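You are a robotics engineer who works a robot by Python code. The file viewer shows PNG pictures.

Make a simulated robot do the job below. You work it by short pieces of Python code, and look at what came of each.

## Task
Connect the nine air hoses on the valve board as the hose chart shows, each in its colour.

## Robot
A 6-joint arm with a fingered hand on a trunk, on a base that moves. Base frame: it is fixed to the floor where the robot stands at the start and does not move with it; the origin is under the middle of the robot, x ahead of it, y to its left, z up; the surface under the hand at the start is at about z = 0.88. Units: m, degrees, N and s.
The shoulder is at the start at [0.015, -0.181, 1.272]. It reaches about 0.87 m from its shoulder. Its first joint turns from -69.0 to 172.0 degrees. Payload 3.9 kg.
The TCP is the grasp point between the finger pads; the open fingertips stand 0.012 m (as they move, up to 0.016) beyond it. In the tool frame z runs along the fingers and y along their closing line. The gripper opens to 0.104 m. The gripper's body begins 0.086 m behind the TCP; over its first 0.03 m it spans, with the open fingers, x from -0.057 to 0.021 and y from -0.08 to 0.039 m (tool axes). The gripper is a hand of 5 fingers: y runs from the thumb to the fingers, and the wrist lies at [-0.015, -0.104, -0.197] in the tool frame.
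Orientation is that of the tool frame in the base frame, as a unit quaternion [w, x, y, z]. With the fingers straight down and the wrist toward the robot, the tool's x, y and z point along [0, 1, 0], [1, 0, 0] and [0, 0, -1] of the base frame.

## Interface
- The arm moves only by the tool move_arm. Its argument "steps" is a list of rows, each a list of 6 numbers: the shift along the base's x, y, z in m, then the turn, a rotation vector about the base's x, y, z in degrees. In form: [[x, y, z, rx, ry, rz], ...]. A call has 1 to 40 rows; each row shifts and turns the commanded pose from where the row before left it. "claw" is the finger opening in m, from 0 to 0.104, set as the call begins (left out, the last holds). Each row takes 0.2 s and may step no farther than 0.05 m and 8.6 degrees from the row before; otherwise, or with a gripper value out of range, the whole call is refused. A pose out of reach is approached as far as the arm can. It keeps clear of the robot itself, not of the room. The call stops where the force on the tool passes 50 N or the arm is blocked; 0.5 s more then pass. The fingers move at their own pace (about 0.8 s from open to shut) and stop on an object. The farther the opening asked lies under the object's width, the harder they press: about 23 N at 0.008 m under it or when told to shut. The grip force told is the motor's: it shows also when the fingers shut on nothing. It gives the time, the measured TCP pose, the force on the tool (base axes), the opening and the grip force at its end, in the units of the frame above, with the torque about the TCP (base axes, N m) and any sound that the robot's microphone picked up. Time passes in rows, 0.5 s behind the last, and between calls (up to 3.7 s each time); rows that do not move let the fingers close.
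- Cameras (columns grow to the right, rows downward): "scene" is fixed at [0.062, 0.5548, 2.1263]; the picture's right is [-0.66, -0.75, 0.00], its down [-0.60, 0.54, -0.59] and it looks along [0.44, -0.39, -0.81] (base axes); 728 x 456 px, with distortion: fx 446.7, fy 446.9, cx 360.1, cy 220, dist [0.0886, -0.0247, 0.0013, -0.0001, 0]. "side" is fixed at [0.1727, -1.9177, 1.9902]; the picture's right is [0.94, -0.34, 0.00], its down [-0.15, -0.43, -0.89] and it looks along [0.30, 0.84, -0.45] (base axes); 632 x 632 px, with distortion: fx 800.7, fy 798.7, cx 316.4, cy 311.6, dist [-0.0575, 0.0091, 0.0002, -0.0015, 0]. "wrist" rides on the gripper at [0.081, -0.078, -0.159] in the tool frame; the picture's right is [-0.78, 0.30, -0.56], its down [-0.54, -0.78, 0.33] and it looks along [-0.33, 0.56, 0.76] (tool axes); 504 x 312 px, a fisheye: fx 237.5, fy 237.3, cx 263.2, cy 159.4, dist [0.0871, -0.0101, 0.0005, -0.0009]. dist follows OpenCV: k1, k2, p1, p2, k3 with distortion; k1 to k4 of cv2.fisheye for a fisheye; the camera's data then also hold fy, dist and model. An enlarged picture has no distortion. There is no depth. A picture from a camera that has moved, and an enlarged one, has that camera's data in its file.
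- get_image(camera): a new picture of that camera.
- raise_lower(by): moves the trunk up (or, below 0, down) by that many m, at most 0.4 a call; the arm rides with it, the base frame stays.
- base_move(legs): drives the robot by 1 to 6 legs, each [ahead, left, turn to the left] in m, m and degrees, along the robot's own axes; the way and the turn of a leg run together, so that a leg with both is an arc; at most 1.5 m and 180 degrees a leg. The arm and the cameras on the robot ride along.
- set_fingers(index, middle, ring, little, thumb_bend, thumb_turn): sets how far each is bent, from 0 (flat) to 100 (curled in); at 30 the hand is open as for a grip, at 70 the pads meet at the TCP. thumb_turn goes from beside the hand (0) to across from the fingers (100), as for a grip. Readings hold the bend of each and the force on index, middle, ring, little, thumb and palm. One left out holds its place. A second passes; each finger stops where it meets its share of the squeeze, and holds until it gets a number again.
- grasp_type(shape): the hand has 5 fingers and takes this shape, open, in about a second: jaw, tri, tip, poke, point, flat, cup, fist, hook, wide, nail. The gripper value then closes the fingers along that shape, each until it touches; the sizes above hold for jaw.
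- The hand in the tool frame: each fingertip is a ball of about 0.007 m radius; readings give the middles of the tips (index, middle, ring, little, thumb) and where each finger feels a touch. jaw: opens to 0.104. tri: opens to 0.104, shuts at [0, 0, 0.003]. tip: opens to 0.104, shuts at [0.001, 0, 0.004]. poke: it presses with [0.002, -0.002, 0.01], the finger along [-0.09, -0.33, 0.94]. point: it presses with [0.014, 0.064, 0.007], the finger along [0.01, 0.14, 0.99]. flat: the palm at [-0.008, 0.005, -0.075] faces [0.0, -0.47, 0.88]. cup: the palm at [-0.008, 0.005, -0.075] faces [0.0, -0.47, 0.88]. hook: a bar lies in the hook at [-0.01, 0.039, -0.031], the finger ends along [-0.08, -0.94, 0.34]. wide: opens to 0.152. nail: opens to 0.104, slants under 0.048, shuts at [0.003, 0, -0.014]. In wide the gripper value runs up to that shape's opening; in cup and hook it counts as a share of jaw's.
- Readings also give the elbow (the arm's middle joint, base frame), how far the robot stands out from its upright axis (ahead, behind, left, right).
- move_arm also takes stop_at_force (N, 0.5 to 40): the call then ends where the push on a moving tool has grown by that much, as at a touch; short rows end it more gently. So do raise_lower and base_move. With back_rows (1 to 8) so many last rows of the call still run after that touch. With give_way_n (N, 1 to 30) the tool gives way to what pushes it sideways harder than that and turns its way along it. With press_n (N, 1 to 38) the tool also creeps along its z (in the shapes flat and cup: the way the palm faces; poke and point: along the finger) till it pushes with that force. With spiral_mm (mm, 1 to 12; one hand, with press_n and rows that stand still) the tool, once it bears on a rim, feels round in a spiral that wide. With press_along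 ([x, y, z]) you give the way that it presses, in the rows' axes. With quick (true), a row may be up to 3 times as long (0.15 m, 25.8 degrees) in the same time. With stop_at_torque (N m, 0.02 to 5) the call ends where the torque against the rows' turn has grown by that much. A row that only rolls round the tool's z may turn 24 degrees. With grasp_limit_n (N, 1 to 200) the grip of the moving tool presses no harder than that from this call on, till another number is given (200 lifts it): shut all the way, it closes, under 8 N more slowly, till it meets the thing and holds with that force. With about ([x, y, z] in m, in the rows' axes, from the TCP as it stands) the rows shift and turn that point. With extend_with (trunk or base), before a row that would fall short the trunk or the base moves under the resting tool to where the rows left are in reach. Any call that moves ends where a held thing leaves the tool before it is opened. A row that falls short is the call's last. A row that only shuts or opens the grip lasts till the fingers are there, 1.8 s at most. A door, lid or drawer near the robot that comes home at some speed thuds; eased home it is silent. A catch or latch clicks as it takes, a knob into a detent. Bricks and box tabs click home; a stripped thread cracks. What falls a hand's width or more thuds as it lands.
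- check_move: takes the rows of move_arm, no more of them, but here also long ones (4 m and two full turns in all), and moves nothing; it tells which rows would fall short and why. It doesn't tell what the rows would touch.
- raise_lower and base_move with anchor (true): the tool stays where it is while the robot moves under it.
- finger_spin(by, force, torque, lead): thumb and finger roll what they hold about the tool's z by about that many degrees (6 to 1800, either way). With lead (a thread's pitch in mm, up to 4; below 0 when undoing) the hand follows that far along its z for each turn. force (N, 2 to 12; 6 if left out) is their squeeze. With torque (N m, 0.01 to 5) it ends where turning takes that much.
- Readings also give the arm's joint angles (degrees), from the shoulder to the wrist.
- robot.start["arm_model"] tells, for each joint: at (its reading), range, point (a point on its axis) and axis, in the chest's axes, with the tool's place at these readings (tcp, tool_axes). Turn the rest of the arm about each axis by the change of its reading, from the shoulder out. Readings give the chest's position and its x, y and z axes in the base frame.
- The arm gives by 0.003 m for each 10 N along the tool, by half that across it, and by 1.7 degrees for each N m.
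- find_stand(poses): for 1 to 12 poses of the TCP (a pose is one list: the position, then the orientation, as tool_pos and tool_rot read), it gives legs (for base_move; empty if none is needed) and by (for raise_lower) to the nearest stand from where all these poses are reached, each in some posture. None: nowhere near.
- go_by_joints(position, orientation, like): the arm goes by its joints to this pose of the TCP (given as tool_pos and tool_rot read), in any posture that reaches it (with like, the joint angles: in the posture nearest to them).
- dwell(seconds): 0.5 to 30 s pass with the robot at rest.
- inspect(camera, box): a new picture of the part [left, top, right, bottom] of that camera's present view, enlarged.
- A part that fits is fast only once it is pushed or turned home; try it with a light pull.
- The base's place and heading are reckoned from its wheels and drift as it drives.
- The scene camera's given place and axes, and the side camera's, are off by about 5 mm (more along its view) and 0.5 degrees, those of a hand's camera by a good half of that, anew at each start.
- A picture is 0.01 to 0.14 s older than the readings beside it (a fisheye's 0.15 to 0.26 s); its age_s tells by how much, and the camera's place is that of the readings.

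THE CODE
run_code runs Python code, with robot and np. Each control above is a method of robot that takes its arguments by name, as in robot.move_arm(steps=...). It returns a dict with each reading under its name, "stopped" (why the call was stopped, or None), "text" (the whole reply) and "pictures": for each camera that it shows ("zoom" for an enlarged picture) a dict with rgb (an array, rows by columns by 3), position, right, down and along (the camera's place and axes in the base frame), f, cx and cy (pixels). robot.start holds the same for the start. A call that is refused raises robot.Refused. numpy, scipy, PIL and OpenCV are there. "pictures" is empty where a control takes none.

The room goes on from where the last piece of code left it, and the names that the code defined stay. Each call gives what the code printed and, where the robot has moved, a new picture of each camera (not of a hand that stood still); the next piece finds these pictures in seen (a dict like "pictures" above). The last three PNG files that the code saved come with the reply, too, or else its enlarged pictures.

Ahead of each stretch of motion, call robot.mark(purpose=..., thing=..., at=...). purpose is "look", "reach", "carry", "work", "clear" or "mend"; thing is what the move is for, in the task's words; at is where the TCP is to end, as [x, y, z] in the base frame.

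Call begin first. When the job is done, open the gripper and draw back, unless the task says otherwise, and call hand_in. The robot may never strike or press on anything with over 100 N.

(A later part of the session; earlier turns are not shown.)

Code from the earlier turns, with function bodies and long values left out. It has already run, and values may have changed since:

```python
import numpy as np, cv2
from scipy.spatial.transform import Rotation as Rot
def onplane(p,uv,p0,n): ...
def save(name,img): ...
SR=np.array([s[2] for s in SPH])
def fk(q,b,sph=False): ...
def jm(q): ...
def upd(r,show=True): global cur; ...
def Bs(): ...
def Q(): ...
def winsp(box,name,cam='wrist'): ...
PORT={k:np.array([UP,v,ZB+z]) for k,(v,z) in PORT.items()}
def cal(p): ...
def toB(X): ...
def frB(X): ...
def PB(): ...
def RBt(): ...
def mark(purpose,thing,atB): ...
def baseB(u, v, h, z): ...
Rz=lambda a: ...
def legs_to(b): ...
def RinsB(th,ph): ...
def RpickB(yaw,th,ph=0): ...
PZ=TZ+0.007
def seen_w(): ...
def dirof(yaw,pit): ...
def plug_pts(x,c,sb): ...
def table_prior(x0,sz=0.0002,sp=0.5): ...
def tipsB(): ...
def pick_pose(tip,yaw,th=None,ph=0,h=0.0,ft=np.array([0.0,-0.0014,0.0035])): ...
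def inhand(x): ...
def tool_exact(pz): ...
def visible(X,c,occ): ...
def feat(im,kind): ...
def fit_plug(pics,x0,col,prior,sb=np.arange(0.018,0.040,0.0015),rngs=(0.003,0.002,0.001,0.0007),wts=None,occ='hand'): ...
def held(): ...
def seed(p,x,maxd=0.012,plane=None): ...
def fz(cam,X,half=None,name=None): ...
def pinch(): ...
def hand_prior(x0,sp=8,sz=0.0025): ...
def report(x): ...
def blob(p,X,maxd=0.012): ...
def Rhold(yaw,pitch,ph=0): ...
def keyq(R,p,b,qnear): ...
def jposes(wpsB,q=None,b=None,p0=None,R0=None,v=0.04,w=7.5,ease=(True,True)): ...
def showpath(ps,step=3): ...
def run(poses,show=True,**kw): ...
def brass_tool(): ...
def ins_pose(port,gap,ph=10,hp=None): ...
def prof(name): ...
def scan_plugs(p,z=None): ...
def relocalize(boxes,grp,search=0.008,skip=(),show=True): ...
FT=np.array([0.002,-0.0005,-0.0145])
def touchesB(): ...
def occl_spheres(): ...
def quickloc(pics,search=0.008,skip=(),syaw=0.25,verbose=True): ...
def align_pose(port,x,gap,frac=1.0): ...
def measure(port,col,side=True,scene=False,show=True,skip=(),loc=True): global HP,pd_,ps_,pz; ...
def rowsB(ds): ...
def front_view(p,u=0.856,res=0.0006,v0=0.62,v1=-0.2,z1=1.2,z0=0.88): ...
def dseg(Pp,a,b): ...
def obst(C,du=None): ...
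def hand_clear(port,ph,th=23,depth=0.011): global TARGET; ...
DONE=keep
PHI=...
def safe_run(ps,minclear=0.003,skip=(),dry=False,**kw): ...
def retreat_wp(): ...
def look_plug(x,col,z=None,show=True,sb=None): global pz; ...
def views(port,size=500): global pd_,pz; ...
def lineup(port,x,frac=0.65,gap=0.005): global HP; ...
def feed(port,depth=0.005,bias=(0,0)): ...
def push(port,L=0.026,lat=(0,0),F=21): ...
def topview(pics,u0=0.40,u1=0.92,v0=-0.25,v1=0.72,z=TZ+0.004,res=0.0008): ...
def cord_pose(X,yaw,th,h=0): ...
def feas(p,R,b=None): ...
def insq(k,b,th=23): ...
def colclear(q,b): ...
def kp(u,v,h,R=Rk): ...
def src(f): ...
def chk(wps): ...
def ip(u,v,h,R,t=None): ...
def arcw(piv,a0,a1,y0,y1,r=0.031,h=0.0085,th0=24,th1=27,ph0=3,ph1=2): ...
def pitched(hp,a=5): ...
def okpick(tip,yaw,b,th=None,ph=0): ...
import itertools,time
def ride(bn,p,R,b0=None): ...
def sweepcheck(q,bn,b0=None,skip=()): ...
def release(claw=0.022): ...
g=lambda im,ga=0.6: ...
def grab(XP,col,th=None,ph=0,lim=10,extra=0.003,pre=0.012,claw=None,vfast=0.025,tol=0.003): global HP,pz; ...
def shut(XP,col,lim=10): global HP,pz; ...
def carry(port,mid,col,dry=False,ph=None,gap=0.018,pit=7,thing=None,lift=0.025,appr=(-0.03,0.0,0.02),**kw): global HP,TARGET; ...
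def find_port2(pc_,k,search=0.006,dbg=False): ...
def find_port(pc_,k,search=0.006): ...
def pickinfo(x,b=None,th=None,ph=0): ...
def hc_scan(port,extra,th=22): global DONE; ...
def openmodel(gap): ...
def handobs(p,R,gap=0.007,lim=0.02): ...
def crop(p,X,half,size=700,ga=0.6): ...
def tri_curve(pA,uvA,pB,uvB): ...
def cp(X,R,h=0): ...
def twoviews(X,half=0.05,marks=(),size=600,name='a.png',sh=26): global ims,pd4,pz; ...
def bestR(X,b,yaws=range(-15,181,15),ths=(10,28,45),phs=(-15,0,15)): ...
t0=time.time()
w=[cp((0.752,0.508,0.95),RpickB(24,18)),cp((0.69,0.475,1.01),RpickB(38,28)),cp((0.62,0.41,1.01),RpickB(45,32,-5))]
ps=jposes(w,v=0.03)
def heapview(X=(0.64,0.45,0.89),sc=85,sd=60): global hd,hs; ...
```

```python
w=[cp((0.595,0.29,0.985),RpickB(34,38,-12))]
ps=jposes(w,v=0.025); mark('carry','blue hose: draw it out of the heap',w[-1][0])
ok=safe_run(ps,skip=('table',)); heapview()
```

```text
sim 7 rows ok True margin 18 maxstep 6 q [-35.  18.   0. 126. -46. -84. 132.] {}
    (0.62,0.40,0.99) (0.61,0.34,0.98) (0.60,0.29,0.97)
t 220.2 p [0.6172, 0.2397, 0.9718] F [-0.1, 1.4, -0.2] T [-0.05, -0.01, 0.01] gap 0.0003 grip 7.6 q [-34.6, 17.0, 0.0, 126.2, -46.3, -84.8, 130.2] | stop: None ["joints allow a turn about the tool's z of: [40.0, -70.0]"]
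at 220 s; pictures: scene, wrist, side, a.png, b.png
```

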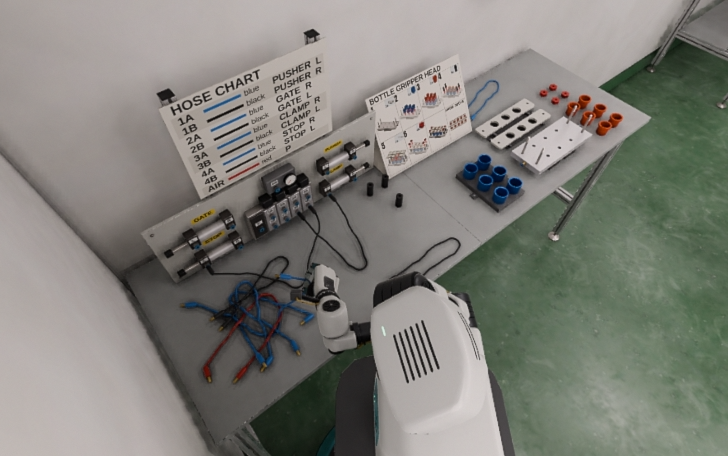

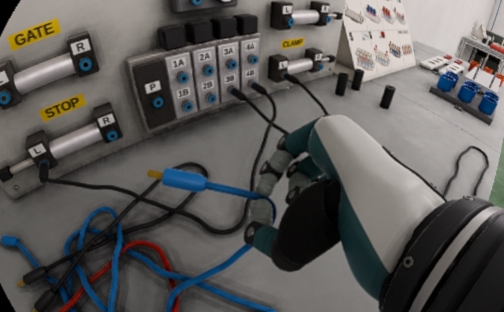

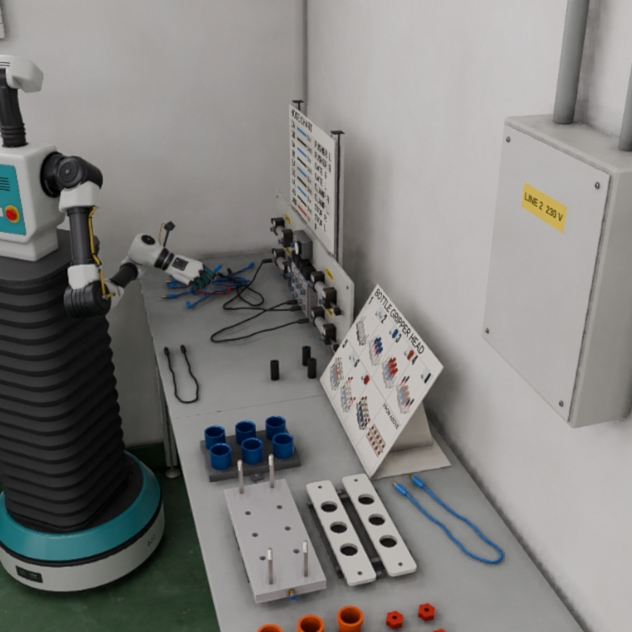

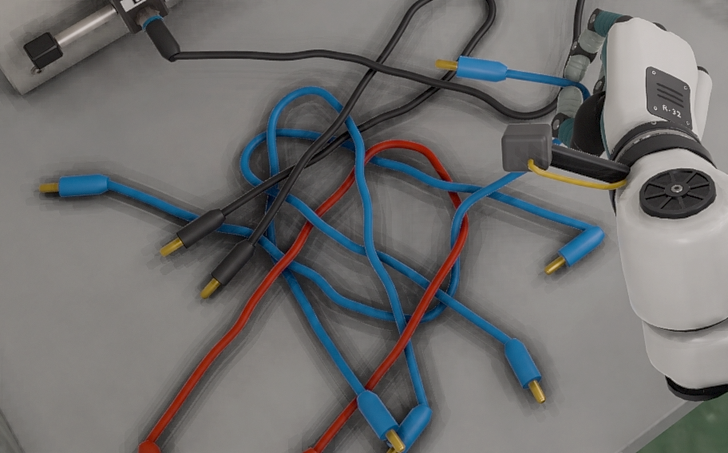

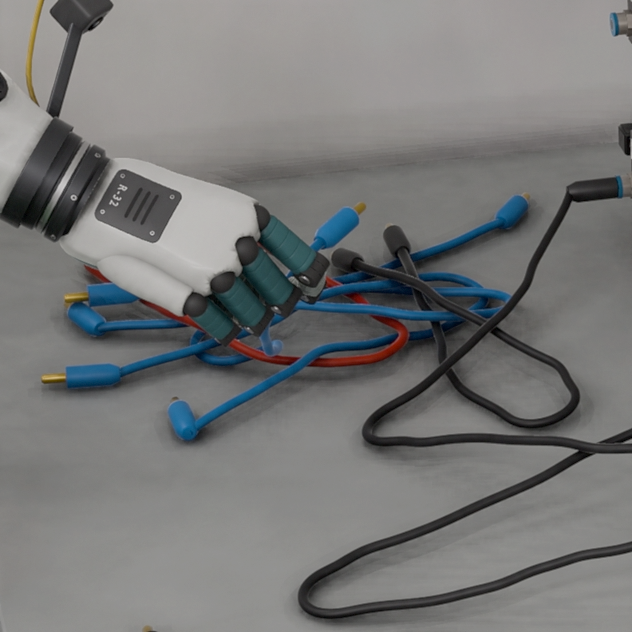

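```python
for z in (1.1,1.2,1.3,1.4,1.5):
    print(z,[bestR((u,v,z),Bs(),yaws=range(20,130,20),ths=(30,50,70),phs=(-20,0,20)) for u,v in ((0.64,0.42),(0.68,0.45),(0.72,0.5))])
r_=robot.dwell(seconds=1.0) if False else None
```

```text
1.1 [(24, 40, 70, -20), (31, 40, 70, -20), (43, 120, 70, 20)]
1.2 [(10, 40, 30, -20), (26, 20, 70, -20), (39, 120, 50, 20)]
1.3 [(14, 20, 50, -20), (24, 20, 70, -20), (37, 120, 50, 20)]
1.4 [(23, 100, 30, 20), (24, 20, 70, -20), (35, 120, 50, 0)]
1.5 [(21, 20, 70, -20), (25, 120, 50, 0), (42, 120, 70, 0)]
at 220 s; pictures: none, as the robot has not moved
```

```python
w=[cp((0.63,0.37,1.04),RpickB(34,48,-14)),cp((0.67,0.44,1.14),RpickB(30,62,-16))]
ps=jposes(w,v=0.03); mark('carry','blue hose: lift it out of the heap',w[-1][0])
ok=safe_run(ps,skip=('table',)); heapview((0.65,0.46,0.97),sc=100,sd=75)
```

```text
sim 9 rows ok True margin 18 maxstep 5 q [ -1.   5.   0. 119. -65. -77. 119.] {}
    (0.63,0.35,1.01) (0.66,0.41,1.07) (0.68,0.44,1.13)
t 222.3 p [0.7097, 0.3848, 1.1272] F [0.3, 0.3, 0.0] T [0.02, 0.02, 0.01] gap 0.0003 grip 7.2 q [-1.2, 3.9, 0.0, 117.7, -66.0, -76.5, 118.8] | stop: None ["joints allow a turn about the tool's z of: [60.0, -90.0]"]
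at 222 s; pictures: scene, wrist, side, a.png, b.png
```

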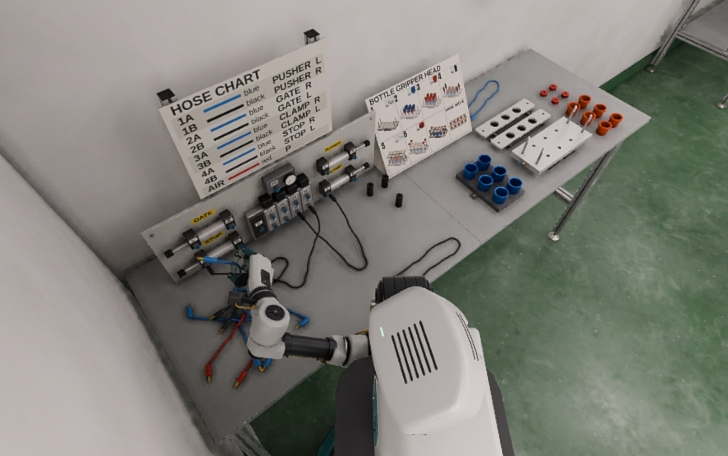

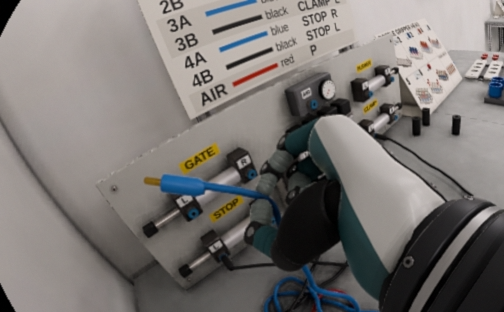

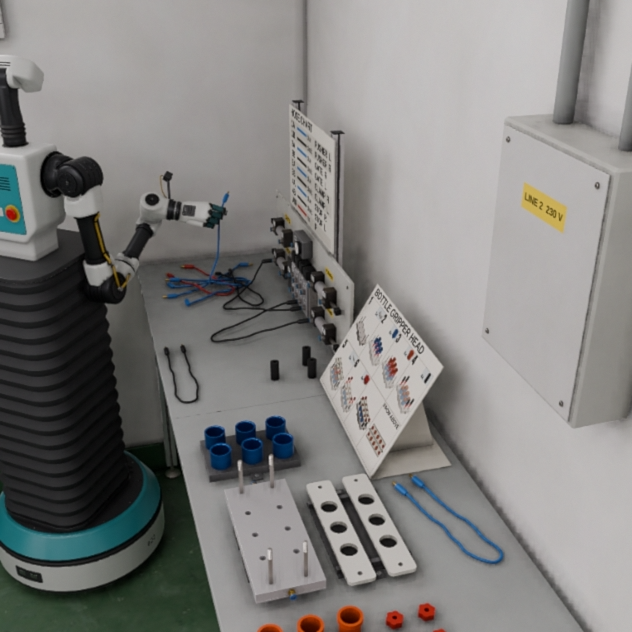

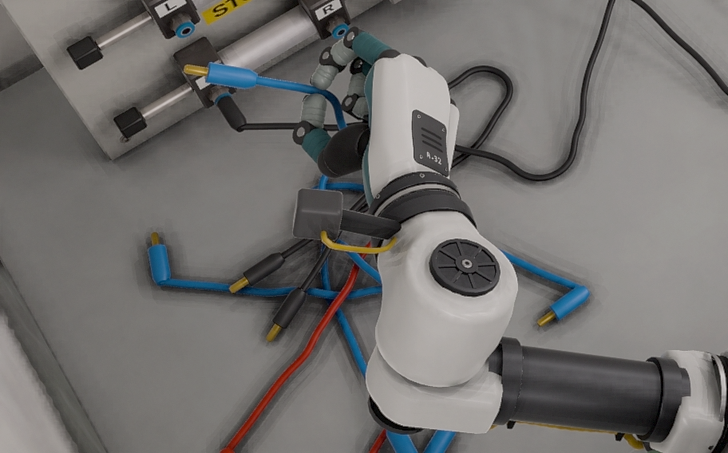

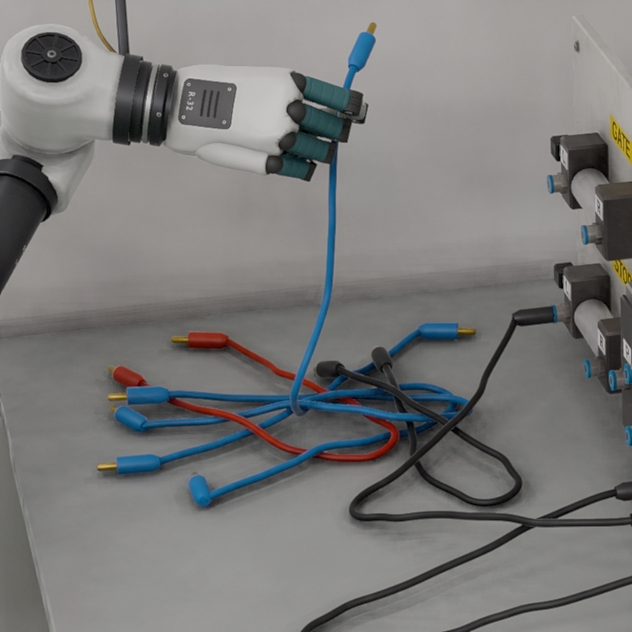

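```python
w=[cp((0.66,0.44,1.26),RpickB(22,68,-20))]
ps=jposes(w,v=0.03); mark('carry','blue hose: lift it out of the heap',w[-1][0])
ok=safe_run(ps,skip=('table',)); heapview((0.65,0.46,1.0),sc=100,sd=90)
```

```text
sim 6 rows ok True margin 20 maxstep 4 q [ 14.   0.   0. 124. -74. -82. 102.] {}
    (0.68,0.45,1.19) (0.67,0.44,1.25)
t 223.9 p [0.6996, 0.3804, 1.251] F [-0.3, -0.8, -0.8] T [0.0, 0.0, -0.02] gap 0.0003 grip 7.8 q [13.5, 0.2, 0.0, 123.7, -74.1, -81.6, 102.2] | stop: None ["joints allow a turn about the tool's z of: [50.0, -80.0]"]
at 224 s; pictures: scene, wrist, side, a.png, b.png
```

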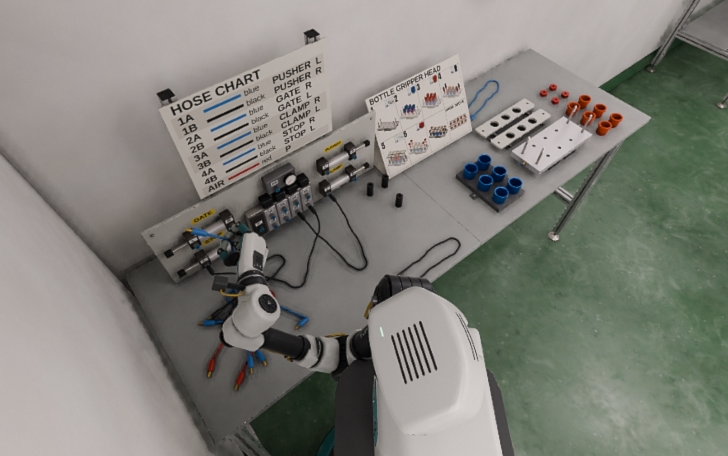

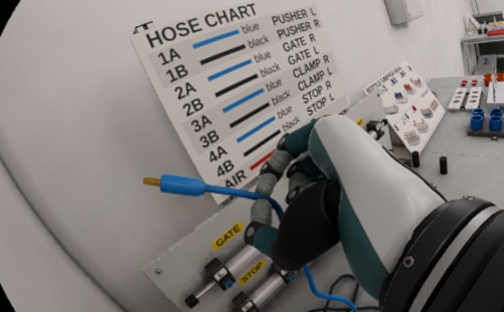

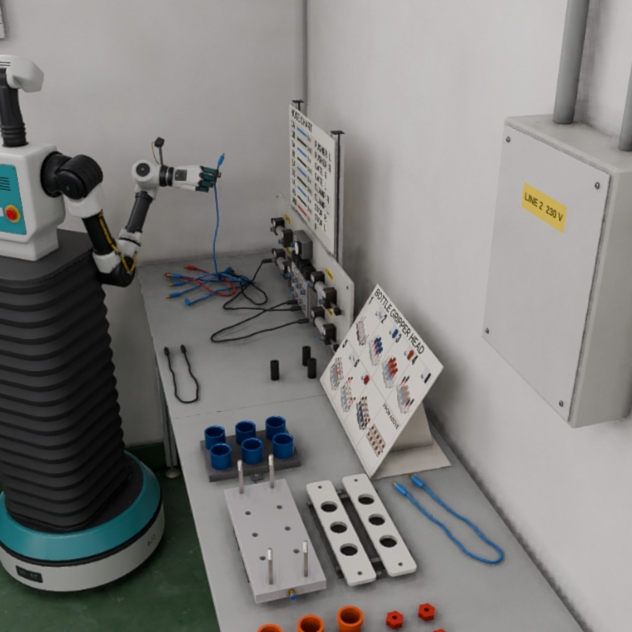

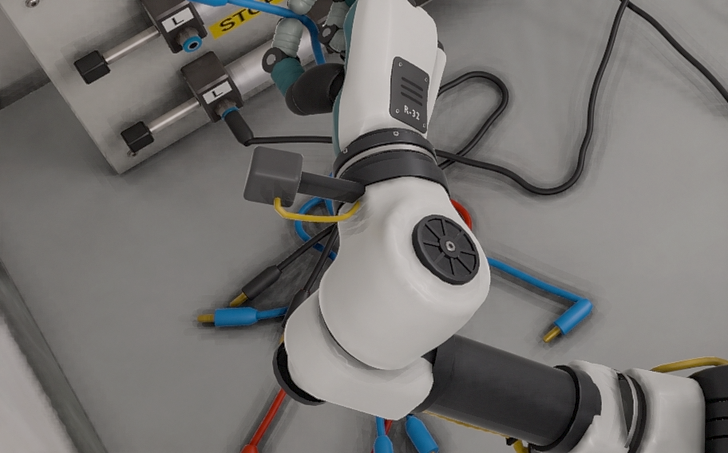

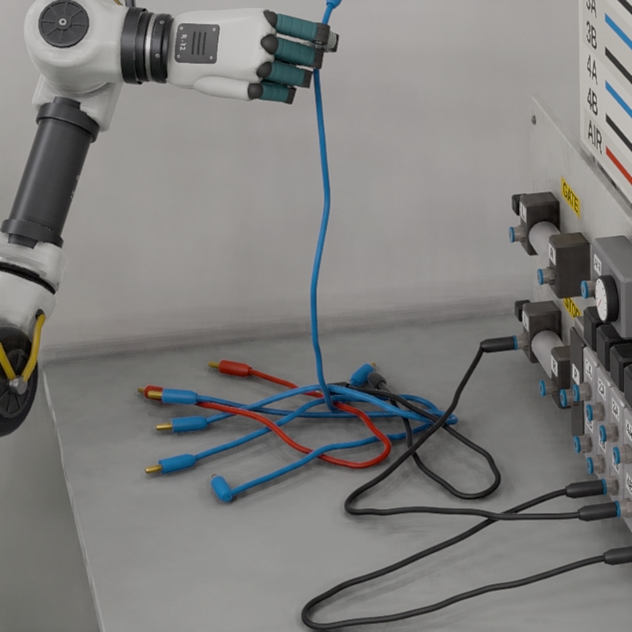

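```python
w=[cp((0.66,0.44,1.44),RpickB(22,70,-20))]
ps=jposes(w,v=0.03); mark('carry','blue hose: lift it out of the heap',w[-1][0])
ok=safe_run(ps,skip=('table',)); heapview((0.65,0.46,1.0),sc=100,sd=90)
```

```text
sim 8 rows ok True margin 20 maxstep 5 q [ 48.  -0.   0. 123. -72. -90.  71.] {}
    (0.68,0.45,1.29) (0.68,0.45,1.37) (0.67,0.44,1.43)
t 226.2 p [0.7008, 0.3837, 1.4326] F [0.3, -0.1, -0.7] T [0.0, 0.03, 0.02] gap 0.0003 grip 7.6 q [47.5, -1.0, 0.0, 122.0, -72.7, -89.1, 72.2] | stop: None ["joints allow a turn about the tool's z of: [40.0, -70.0]"]
at 226 s; pictures: scene, wrist, side, a.png, b.png
```

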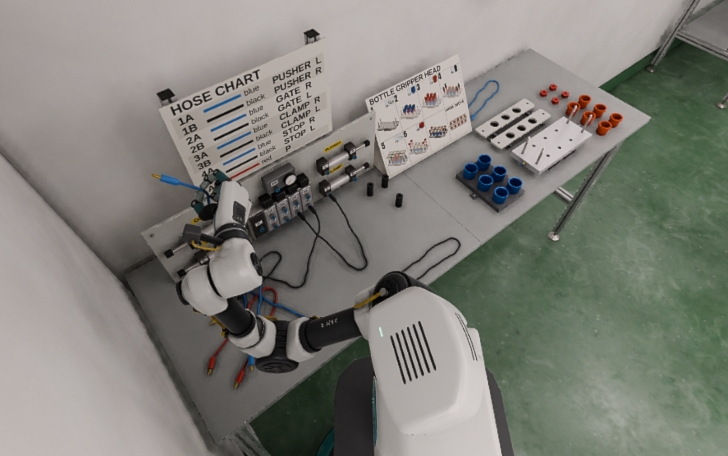

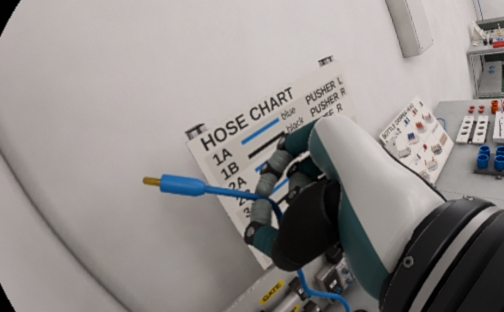

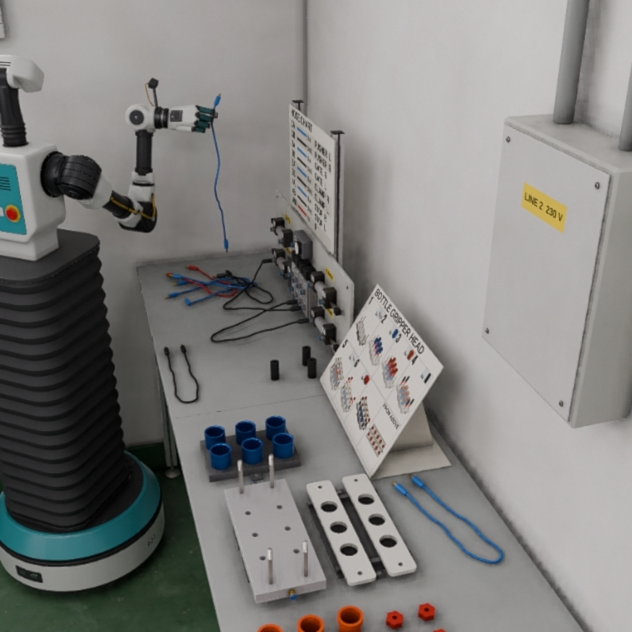

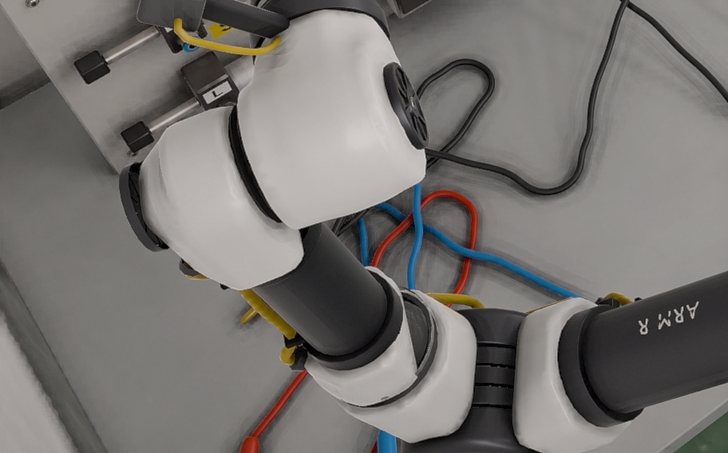

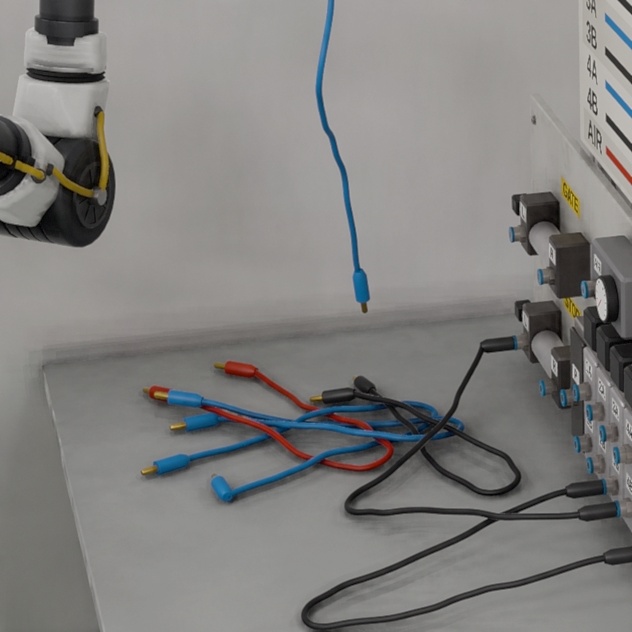

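```python
pc2=cal(hd)
for v in (0.40,0.44,0.48): print(onplane(pc2,(365,311),np.array([0,v,0]),np.array([0,1.,0])).round(3))
def bestO(X,b,Rn,yaws,ths,phs,minc=0.02,n=4):
    out=[]
    for yaw in yaws:
        for th in ths:
            for ph in phs:
                R_=RpickB(yaw,th,ph); q=feas(*cp(X,R_),b)
                if q is None or colclear(q,b)<-0.035 or min(jm(q),q[3]-15)<6: continue
                o=obst(fk(q,b,True)[2]); c=min((v-SR).min() for k,v in o.items() if k!='table')
                if c<minc: continue
                out.append((round(np.degrees(Rot.from_matrix(R_@Rn.T).magnitude())),yaw,th,ph,round(jm(q)),round(float(c),3)))
    return sorted(out)[:n]
print(bestO((0.75,0.61,1.38),Bs(),RBt(),range(20,121,15),(40,55,70),(-20,0,20)))
print(bestO((0.68,0.50,1.2),Bs(),RpickB(50,55,0),range(20,121,15),(40,55,70),(-20,0,20)))
for X in ((0.53,0.22,0.895),(0.52,0.25,0.895),(0.54,0.2,0.895)): print(X,bestO(X,Bs(),RpickB(60,20,0),range(20,121,10),(10,20,30),(-8,0)))
```

```text
[0.684 0.4   1.026]
[0.691 0.44  1.01 ]
[0.698 0.48  0.993]
[(27, 50, 55, -20, 23, 0.039), (28, 50, 70, -20, 25, 0.063), (34, 50, 70, 0, 26, 0.068), (35, 50, 55, 0, 17, 0.054)]
[(0, 50, 55, 0, 15, 0.17), (15, 35, 55, 0, 21, 0.119), (15, 50, 40, 0, 6, 0.145), (15, 50, 70, 0, 14, 0.184)]
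(0.53, 0.22, 0.895) [(10, 50, 20, 0, 7, 0.241), (10, 60, 10, 0, 6, 0.235), (13, 50, 20, -8, 12, 0.244), (13, 60, 10, -8, 12, 0.239)]
(0.52, 0.25, 0.895) [(0, 60, 20, 0, 9, 0.252), (8, 60, 20, -8, 12, 0.256), (10, 50, 20, 0, 15, 0.256), (10, 60, 10, 0, 15, 0.251)]
(0.54, 0.2, 0.895) [(13, 50, 20, -8, 8, 0.233), (13, 60, 10, -8, 7, 0.227), (14, 50, 10, 0, 6, 0.227), (17, 50, 10, -8, 13, 0.23)]
at 226 s; pictures: none, as the robot has not moved
```

```python
def insinfo(k,b,ph=None,th=22):
    R_=RinsB(th,PHI[k] if ph is None else ph); o=[]
    for du in (0.002,-0.06):
        q=feas(PORT[k]+[du,0,0]-R_@FT,R_,b); o.append(None if q is None else (round(q[3]),round(jm(q))))
    return o
for st in [(0.07,0.33,30),(0.06,0.30,30),(0.05,0.27,30),(0.07,0.30,24),(0.04,0.30,35)]:
    b=baseB(*st,1.346); print(st,'4A',insinfo('4A',b),insinfo('4A',b,18),'2B',insinfo('2B',b))
    for nm,(u,v),yaws in (('F',(0.52,0.24),(75,90,105,120)),('R',(0.61,-0.03),(0,20,40,60,90,120)),('blk1',(0.483,0.053),(90,))):
        print('    ',nm,[(y,okpick(np.array([u,v,PZ])+0.035*dirof(y,0),y,b)) for y in yaws])
    print('    high',bestO((0.54,0.25,1.33),b,RBt(),range(20,181,20),(40,55,70),(-20,0,20),n=2),bestO((0.55,0.12,1.15),b,RBt(),range(20,181,20),(30,50,70),(-20,0,20),n=2))
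```

```text
(0.07, 0.33, 30) 4A [(48, 34), (75, 23)] [(45, 35), (73, 22)] 2B [None, (45, 30)]
     F [(75, (26, 47, 118)), (90, (26, 83, 118)), (105, (27, 119, 117)), (120, (30, 159, 114))]
     R [(0, (26, 151, 96)), (20, (27, 197, 99)), (40, (16, 246, 95)), (60, (6, 290, 79)), (90, None), (120, (34, 242, 56))]
     blk1 [(90, None)]
    high [(123, 140, 55, 20, 24, 0.216), (124, 140, 40, 20, 8, 0.229)] [(2, 20, 70, -20, 10, 0.29), (139, 160, 70, 0, 6, 0.158)]
(0.06, 0.3, 30) 4A [(41, 36), (71, 23)] [(38, 36), (68, 23)] 2B [None, (34, 30)]
     F [(75, (27, 16, 117)), (90, (27, 62, 117)), (105, (28, 103, 116)), (120, (31, 132, 113))]
     R [(0, (31, 125, 95)), (20, (35, 166, 99)), (40, (27, 214, 97)), (60, (16, 250, 87)), (90, None), (120, (38, 240, 62))]
     blk1 [(90, None)]
    high [(107, 120, 40, 20, 21, 0.264), (122, 140, 70, 20, 29, 0.212)] [(2, 20, 70, -20, 11, 0.29), (21, 20, 50, -20, 6, 0.288)]
(0.05, 0.27, 30) 4A [(32, 30), (66, 24)] [(27, 25), (63, 24)] 2B [None, (18, 16)]
     F [(75, (28, -18, 114)), (90, (29, 31, 115)), (105, (29, 71, 115)), (120, (32, 100, 112))]
     R [(0, (31, 101, 93)), (20, (41, 138, 98)), (40, (35, 184, 98)), (60, (27, 221, 93)), (90, (26, 259, 91)), (120, (44, 234, 67))]
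     blk1 [(90, None)]
    high [(90, 100, 40, 20, 14, 0.282), (105, 120, 55, 20, 24, 0.268)] [(2, 20, 70, -20, 14, 0.29), (20, 20, 70, 0, 7, 0.289)]
(0.07, 0.3, 24) 4A [(36, 34), (67, 24)] [(32, 30), (64, 24)] 2B [None, (28, 24)]
     F [(75, (26, -30, 116)), (90, (27, 23, 117)), (105, (28, 62, 116)), (120, (32, 89, 112))]
     R [(0, (34, 89, 93)), (20, (46, 125, 98)), (40, (40, 168, 98)), (60, (34, 203, 94)), (90, (37, 245, 90)), (120, (54, 215, 65))]
     blk1 [(90, (7, 228, 96))]
    high [(90, 100, 40, 20, 12, 0.282), (98, 120, 40, 0, 14, 0.27)] [(2, 20, 70, -20, 13, 0.29), (118, 140, 70, -20, 6, 0.189)]
(0.04, 0.3, 35) 4A [(37, 35), (70, 25)] [(33, 31), (67, 24)] 2B [None, (32, 30)]
     F [(75, (29, 56, 115)), (90, (28, 97, 116)), (105, (29, 132, 115)), (120, (32, 169, 112))]
     R [(0, (23, 156, 95)), (20, (23, 200, 98)), (40, (13, 250, 94)), (60, None), (90, None), (120, (28, 248, 55))]
     blk1 [(90, None)]
    high [(25, 20, 55, 0, 7, 0.298), (31, 20, 40, -20, 8, 0.276)] [(2, 20, 70, -20, 12, 0.29), (21, 20, 50, -20, 6, 0.288)]
at 226 s; pictures: none, as the robot has not moved
```

```python
for st in [(-0.04,0.34,33),(-0.03,0.33,30),(-0.02,0.32,28)]:
    b=baseB(*st,1.346); print(st,'ride',toB(np.r_[(Rz(b[2]-Bs()[2])@(frB(np.array([0.66,0.44,1.44]))-[Bs()[0],Bs()[1],0]))[:2]+b[:2],1.44]).round(3))
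    print('    R',[(y,okpick(np.array([0.61,-0.03,PZ])+0.035*dirof(y,0),y,b)) for y in (0,20,40,60,90)])
    for X in ((0.50,0.27,1.33),(0.50,0.18,1.2),(0.51,0.05,1.07),(0.53,-0.06,0.96)): print('    ',X,bestO(X,b,RpickB(15,60,-15),range(0,81,10),(30,50,70),(-20,0),n=3))
for st in [(0.125,0.36,40),(0.11,0.36,40),(0.11,0.36,36)]:
    b=baseB(*st,1.346); print(st,{k:insinfo(k,b) for k in ('4A','STOP R','2B','GATE L')})
    for u,v in ((0.52,0.25),(0.53,0.29),(0.5,0.29)): print('    F',u,v,[(y,okpick(np.array([u,v,PZ])+0.035*dirof(y,0),y,b)) for y in (60,75,90,105,120,140)])
hs2=fz('scene',np.array([0.58,0.12,PZ]),half=120)
save('a.png',topview([cal(hs),cal(hs2)],u0=0.40,u1=0.88,v0=-0.2,v1=0.55,res=0.0007))
```

```text
(-0.04, 0.34, 33) ride [0.503 0.233 1.442]
    R [(0, (37, 145, 72)), (20, (44, 173, 78)), (40, (44, 200, 77)), (60, (42, 216, 73)), (90, (49, 227, 51))]
     (0.5, 0.27, 1.33) [(11, 20, 50, -20, 16, 0.268), (13, 10, 50, -20, 14, 0.244), (16, 0, 70, -20, 13, 0.243)]
     (0.5, 0.18, 1.2) [(11, 10, 70, -20, 15, 0.347), (11, 20, 50, -20, 9, 0.342), (13, 10, 50, -20, 15, 0.343)]
     (0.51, 0.05, 1.07) [(13, 10, 50, -20, 11, 0.275), (21, 0, 50, -20, 15, 0.278), (32, 10, 30, -20, 7, 0.274)]
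     (0.53, -0.06, 0.96) [(11, 10, 70, -20, 15, 0.162), (13, 20, 70, -20, 24, 0.158), (16, 30, 50, -20, 7, 0.154)]
(-0.03, 0.33, 30) ride [0.507 0.195 1.442]
    R [(0, (41, 126, 73)), (20, (49, 154, 79)), (40, (50, 182, 79)), (60, (47, 203, 76)), (90, (56, 220, 58))]
     (0.5, 0.27, 1.33) [(16, 30, 50, -20, 9, 0.292), (19, 10, 50, 0, 7, 0.266), (19, 20, 70, 0, 8, 0.295)]
     (0.5, 0.18, 1.2) [(11, 10, 70, -20, 16, 0.347), (11, 20, 50, -20, 10, 0.342), (13, 10, 50, -20, 17, 0.34)]
     (0.51, 0.05, 1.07) [(13, 10, 50, -20, 24, 0.275), (16, 0, 70, -20, 11, 0.278), (21, 0, 50, -20, 20, 0.278)]
     (0.53, -0.06, 0.96) [(11, 10, 70, -20, 10, 0.162), (13, 20, 70, -20, 23, 0.158), (18, 10, 70, 0, 20, 0.159)]
(-0.02, 0.32, 28) ride [0.512 0.166 1.442]
    R [(0, (41, 112, 74)), (20, (52, 140, 81)), (40, (53, 169, 82)), (60, (50, 193, 79)), (90, (62, 214, 64))]
     (0.5, 0.27, 1.33) [(24, 40, 50, -20, 6, 0.298), (39, 50, 30, -20, 8, 0.299)]
     (0.5, 0.18, 1.2) [(13, 20, 70, -20, 11, 0.343), (18, 20, 50, 0, 6, 0.338), (19, 10, 50, 0, 11, 0.343)]
     (0.51, 0.05, 1.07) [(11, 10, 70, -20, 8, 0.271), (11, 20, 50, -20, 22, 0.273), (13, 10, 50, -20, 24, 0.275)]
     (0.53, -0.06, 0.96) [(11, 10, 70, -20, 7, 0.162), (13, 10, 50, -20, 9, 0.161), (13, 20, 70, -20, 20, 0.158)]
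(0.125, 0.36, 40) {'4A': [(84, 32), None], 'STOP R': [(52, 26), (72, 17)], '2B': [(59, 25), (78, 15)], 'GATE L': [(42, 18), (64, 7)]}
    F 0.52 0.25 [(60, (20, 20, 123)), (75, (14, 64, 121)), (90, (9, 123, 117)), (105, None), (120, None), (140, None)]
    F 0.53 0.29 [(60, (22, -10, 122)), (75, (21, 24, 123)), (90, (20, 64, 122)), (105, (17, 102, 120)), (120, (16, 131, 120)), (140, (18, 168, 119))]
    F 0.5 0.29 [(60, (21, -32, 123)), (75, (19, 3, 125)), (90, (17, 42, 124)), (105, (14, 81, 123)), (120, (13, 113, 122)), (140, (13, 145, 122))]
(0.11, 0.36, 40) {'4A': [(79, 31), None], 'STOP R': [(46, 29), (68, 19)], '2B': [(53, 27), (74, 17)], 'GATE L': [(34, 22), (59, 9)]}
    F 0.52 0.25 [(60, (21, 30, 122)), (75, (16, 74, 120)), (90, (10, 133, 116)), (105, None), (120, None), (140, None)]
    F 0.53 0.29 [(60, (23, 2, 121)), (75, (22, 35, 122)), (90, (21, 74, 121)), (105, (19, 111, 119)), (120, (18, 140, 118)), (140, (22, 182, 117))]
    F 0.5 0.29 [(60, (21, -22, 123)), (75, (20, 14, 124)), (90, (18, 53, 123)), (105, (15, 92, 122)), (120, (15, 170, 106)), (140, (15, 156, 121))]
(0.11, 0.36, 36) {'4A': [(74, 28), (95, 28)], 'STOP R': [(38, 31), (63, 21)], '2B': [(47, 30), (70, 20)], 'GATE L': [(22, 20), (54, 12)]}
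    F 0.52 0.25 [(60, (22, 16, 122)), (75, (21, 55, 121)), (90, (17, 97, 119)), (105, (15, 134, 117)), (120, (14, 156, 117)), (140, (20, 204, 115))]
    F 0.53 0.29 [(60, (24, -15, 120)), (75, (22, 23, 122)), (90, (22, 57, 122)), (105, (23, 93, 121)), (120, (24, 127, 120)), (140, (29, 179, 115))]
    F 0.5 0.29 [(60, (22, -38, 122)), (75, (20, 0, 124)), (90, (20, 37, 124)), (105, (20, 73, 124)), (120, (21, 106, 123)), (140, (24, 152, 120))]
at 230 s; pictures: a.png
```

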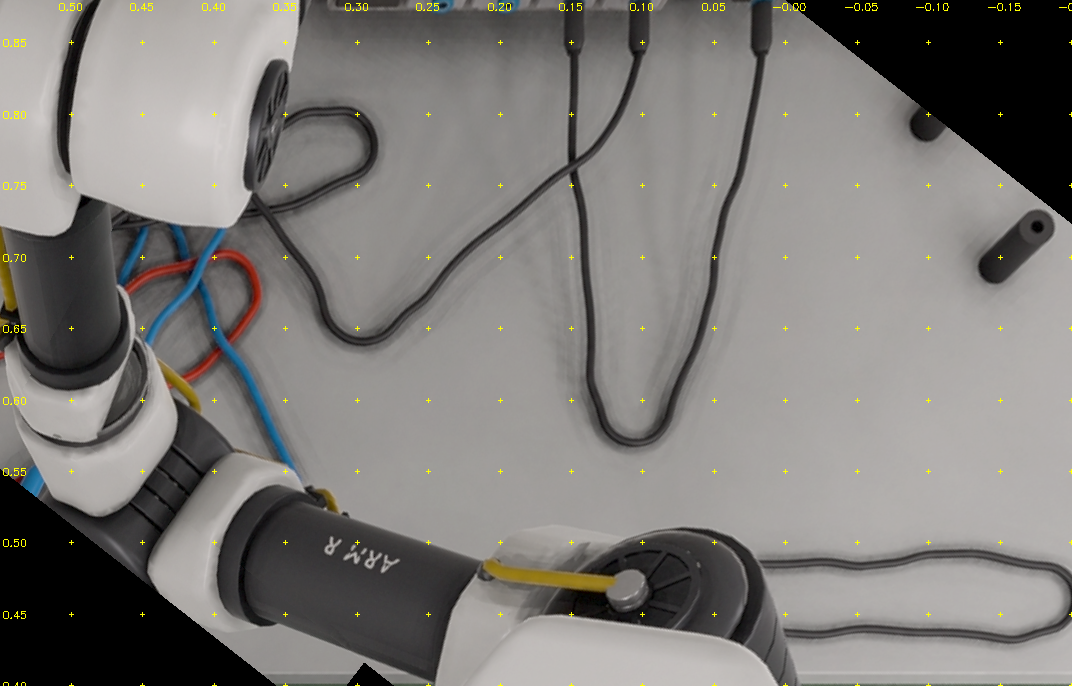

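```python
bn=baseB(-0.025,0.34,33.5,1.346); print(sweepcheck(Q(),bn),legs_to(bn))
mark('carry','blue hose to the free front strip',np.array([0.53,0.25,1.43]))
upd(robot.base_move(legs=legs_to(bn))); print(PB(),Bs(),bn)
pl=winsp([150,60,420,312],'loc'); quickloc([pl],search=0.02,skip=DONE,syaw=0.8)
heapview((0.58,0.25,1.0),sc=100,sd=80)
```

```text
{} [[-0.11391398922703677, 0.07981783199262615, -18.981308518132494]]
t 232.2 p [0.5434, 0.194, 1.433] F [0.3, 0.8, -1.0] T [0.0, 0.02, 0.0] gap 0.0003 grip 7.6 q [47.6, -1.3, 0.0, 122.0, -73.0, -88.9, 72.0] | stop: None []
[0.5328 0.2412 1.4355] [-0.0075, 0.3402, 29.4, 1.3454] [np.float64(-0.004430973336031429), np.float64(0.33795146050728025), np.float64(28.81869148186751), 1.346]
no ports
at 233 s; pictures: scene, wrist, side, a.png, b.png
```

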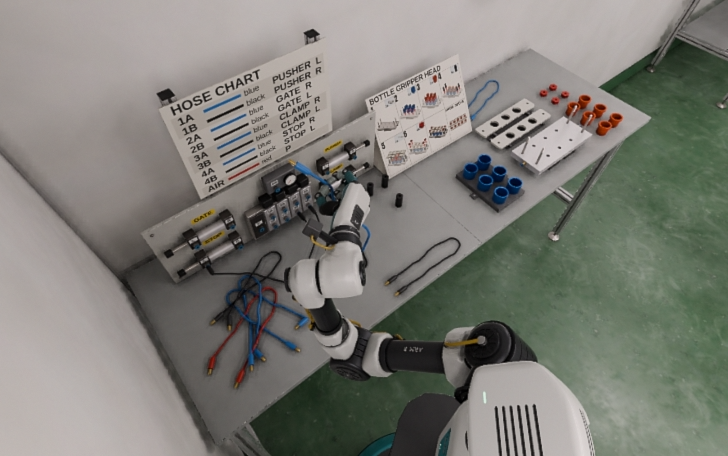

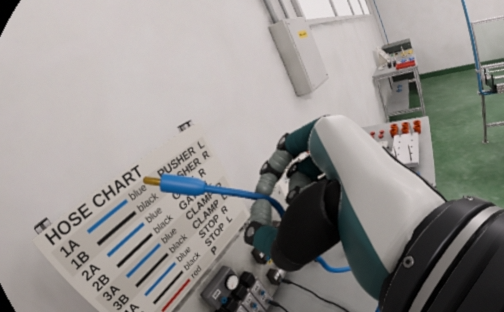

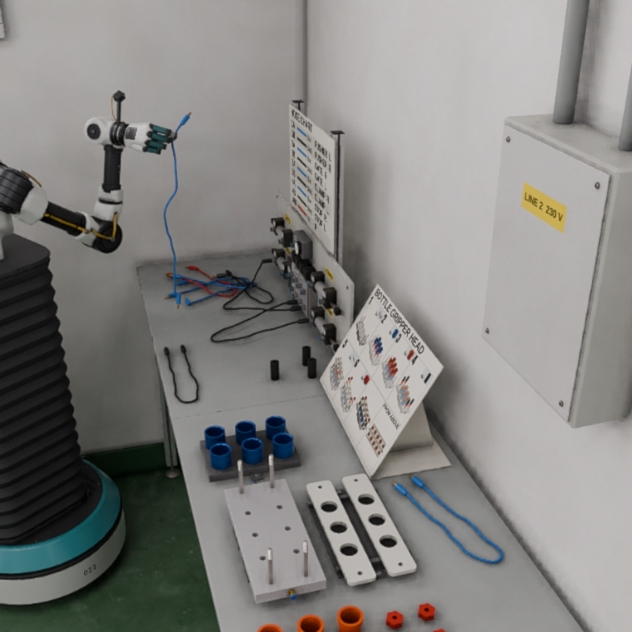

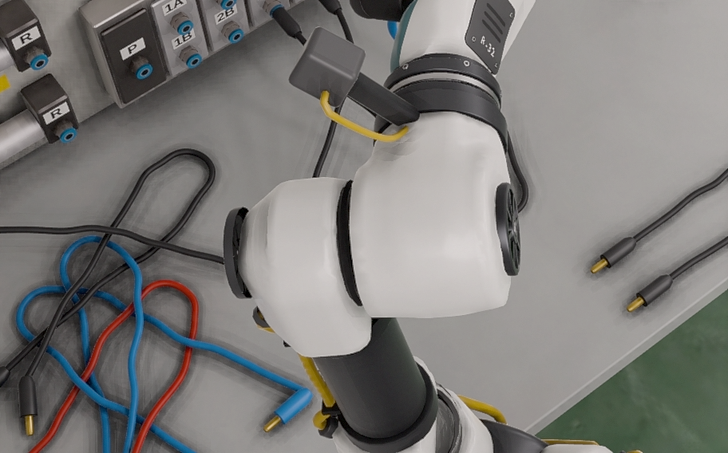

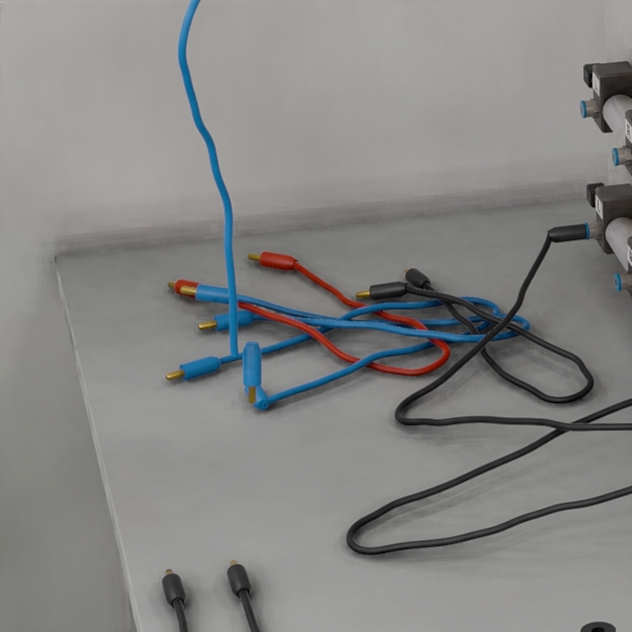

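```python
pp=[fz('side',np.array([0.53,0.24,0.97]),half=45) for i in range(4)]
save('a.png',np.hstack([cv2.resize(g(p_['rgb'],0.7),(400,400)) for p_ in pp]))
for p_ in pp:
    m=(feat(p_['rgb'],'brass')>0.4).astype(np.uint8); n,lab,stt,cen=cv2.connectedComponentsWithStats(m)
    print([(cen[i].round(0),onplane(cal(p_),cen[i],np.array([0,0.24,0]),np.array([0,1.,0])).round(3)) for i in range(1,n) if stt[i,4]>40 and 200<cen[i][0]<450 and cen[i][1]>250])
```

```text
[(array([394., 256.]), array([0.564, 0.24 , 0.996])), (array([226., 391.]), array([0.489, 0.24 , 0.943]))]
[(array([393., 255.]), array([0.564, 0.24 , 0.997])), (array([263., 381.]), array([0.505, 0.24 , 0.946]))]
[(array([415., 265.]), array([0.573, 0.24 , 0.991])), (array([344., 332.]), array([0.541, 0.24 , 0.963]))]
[(array([434., 276.]), array([0.58 , 0.24 , 0.985])), (array([385., 297.]), array([0.559, 0.24 , 0.977]))]
at 237 s; pictures: a.png
```

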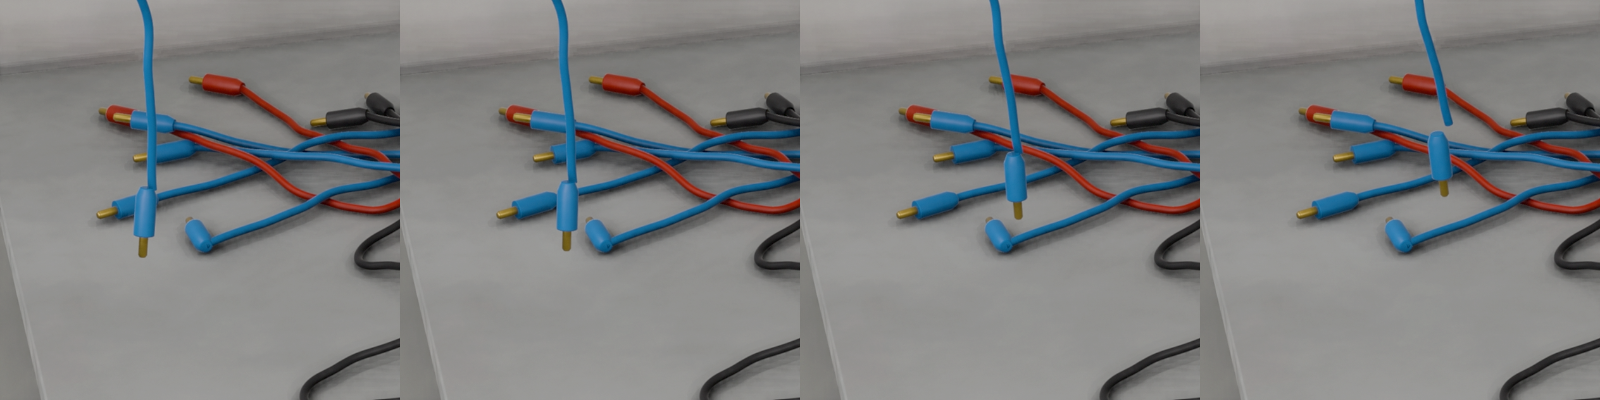

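```python
b=Bs()
print('R picks',[(y,okpick(np.array([0.60,-0.11,PZ])+0.035*dirof(y,0),y,b)) for y in (-60,-40,-20,0,20,40)])
w=[cp((0.555,0.28,1.395),RpickB(8,64,-20)),cp((0.555,0.245,1.345),RpickB(8,60,-20)),cp((0.55,0.15,1.28),RpickB(8,56,-20)),cp((0.535,0.03,1.15),RpickB(6,52,-20))]
w2=[cp((0.515,-0.07,1.03),RpickB(4,45,-18)),cp((0.53,-0.12,0.945),RpickB(6,30,-10)),cp((0.56,-0.12,0.90),RpickB(12,18,0))]
ps=jposes(w+w2,v=0.04); mark('carry','blue hose: lay it along the front',w2[-1][0])
ok=safe_run(ps,skip=('table',),dry=True)
```

```text
R picks [(-60, None), (-40, (19, 150, 44)), (-20, (25, 166, 63)), (0, (29, 193, 73)), (20, (31, 222, 74)), (40, (29, 235, 68))]
Traceback (most recent call last):
  File "code161", line 5, in <module>
    ps=jposes(w+w2,v=0.04); mark('carry','blue hose: lay it along the front',w2[-1][0])
  File "code57", line 14, in jposes
    Rl=Rl if R is None else R; qs.append(keyq(Rl,p,b,qs[-1]))
                                         ~~~~^^^^^^^^^^^^^^^
  File "code57", line 7, in keyq
    if not ok: raise RuntimeError('no IK at %s'%toB(p))
               ^^^^^^^^^^^^^^^^^^^^^^^^^^^^^^^^^^^^^^^^
RuntimeError: no IK at [0.5456 0.027  1.1403]
at 237 s; pictures: none, as the robot has not moved
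```

```python
def plan_or(Xs,Rend=None,b=None,q0=None,yaws=range(-10,71,10),ths=(20,35,50,65,80),phs=(-35,-20,-5,10),mm=7,minc=0.02,pref=None):
    "hand angles along pinch points Xs with least joint motion"
    b=Bs() if b is None else b; layers=[]
    for i,X in enumerate(Xs):
        c=[]
        cand=[(None,Rend)] if (i==len(Xs)-1 and Rend is not None) else [((y,t,p_),RpickB(y,t,p_)) for y in yaws for t in ths for p_ in phs]
        for key,R_ in cand:
            q=feas(*cp(X,R_),b)
            if q is None: continue
            m=min(jm(q),q[3]-12)
            if key is not None and (m<mm or colclear(q,b)<-0.035): continue
            if key is not None and min((v-SR).min() for k,v in obst(fk(q,b,True)[2]).items() if k!='table')<minc: continue
            c.append((key,R_,q,max(0,20-m)**2*2+(0 if pref is None or key is None else pref(i,key))))
        if not c: print('none at',X); return None
        layers.append(c)
    qp=np.array([Q() if q0 is None else q0]); cost=np.zeros(1); back=[]
    for c in layers:
        qq=np.array([x[2] for x in c]); D=((qq[:,None]-qp[None])**2).sum(2)+cost[None]; back.append(D.argmin(1)); cost=D.min(1)+np.array([x[3] for x in c]); qp=qq
    j=cost.argmin(); out=[]
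    for c,bk in zip(layers[::-1],back[::-1]): out.append(c[j]); j=bk[j]
    out=out[::-1]; print([(o[0],round(jm(o[2]))) for o in out]); return [cp(X,o[1]) for X,o in zip(Xs,out)]
Xs=[(0.555,0.28,1.395),(0.555,0.245,1.345),(0.555,0.15,1.28),(0.55,0.03,1.15),(0.535,-0.06,1.03),(0.545,-0.105,0.945),(0.57,-0.105,0.90)]
w=plan_or(Xs,RpickB(12,18,0))
if w:
    ps=jposes(w,v=0.04); mark('carry','blue hose: lay it along the front',w[-1][0]); ok=safe_run(ps,skip=('table',),dry=True)
```

```text
[((10, 80, -5), 22), ((10, 80, -5), 17), ((0, 80, -20), 19), ((-10, 65, -35), 10), ((0, 35, -35), 15), ((10, 20, -20), 22), (None, 31)]
  sim 23 rows ok True margin 10 maxstep 11 q [-35.  67.   0.  84.  21. -58. 141.] {}
    (0.55,0.26,1.43) (0.57,0.25,1.34) (0.57,0.15,1.28) (0.57,0.08,1.19) (0.56,-0.01,1.11) (0.54,-0.07,1.01) (0.55,-0.11,0.92) (0.57,-0.10,0.89)
NOT RUN True {} every row is in reach
at 237 s; pictures: scene, wrist, side
```

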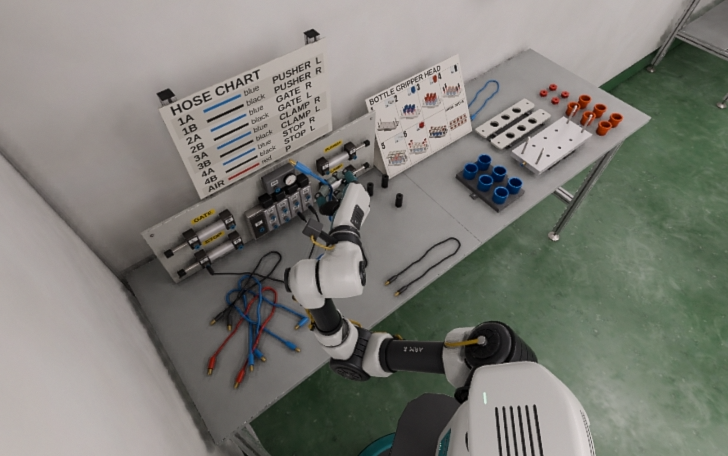

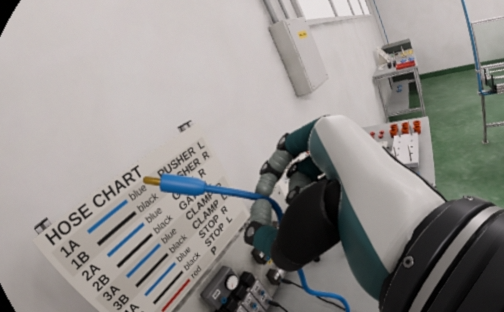

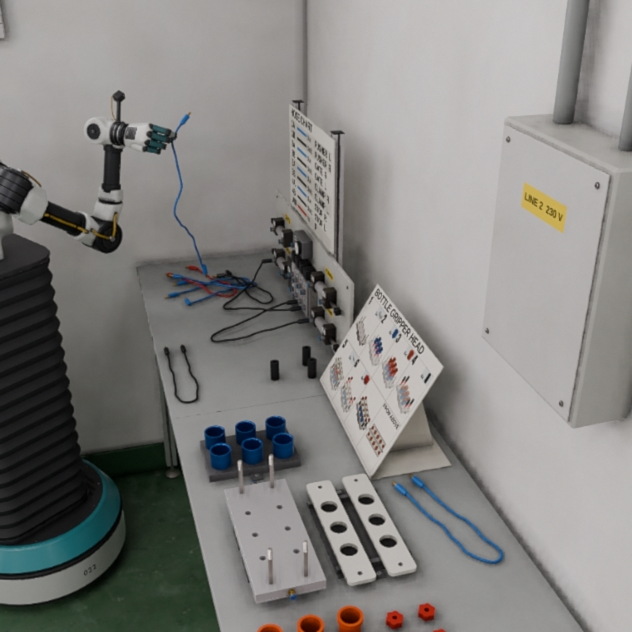

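```python
upd(robot.dwell(seconds=6),False)
pp=[robot.inspect(camera='side',box=[130,200,240,330])['pictures']['zoom'] for i in range(5)]
save('a.png',np.hstack([cv2.resize(g(p_['rgb'],0.7),(330,390)) for p_ in pp]))
```

```text
at 248 s; pictures: scene, wrist, side, a.png
```

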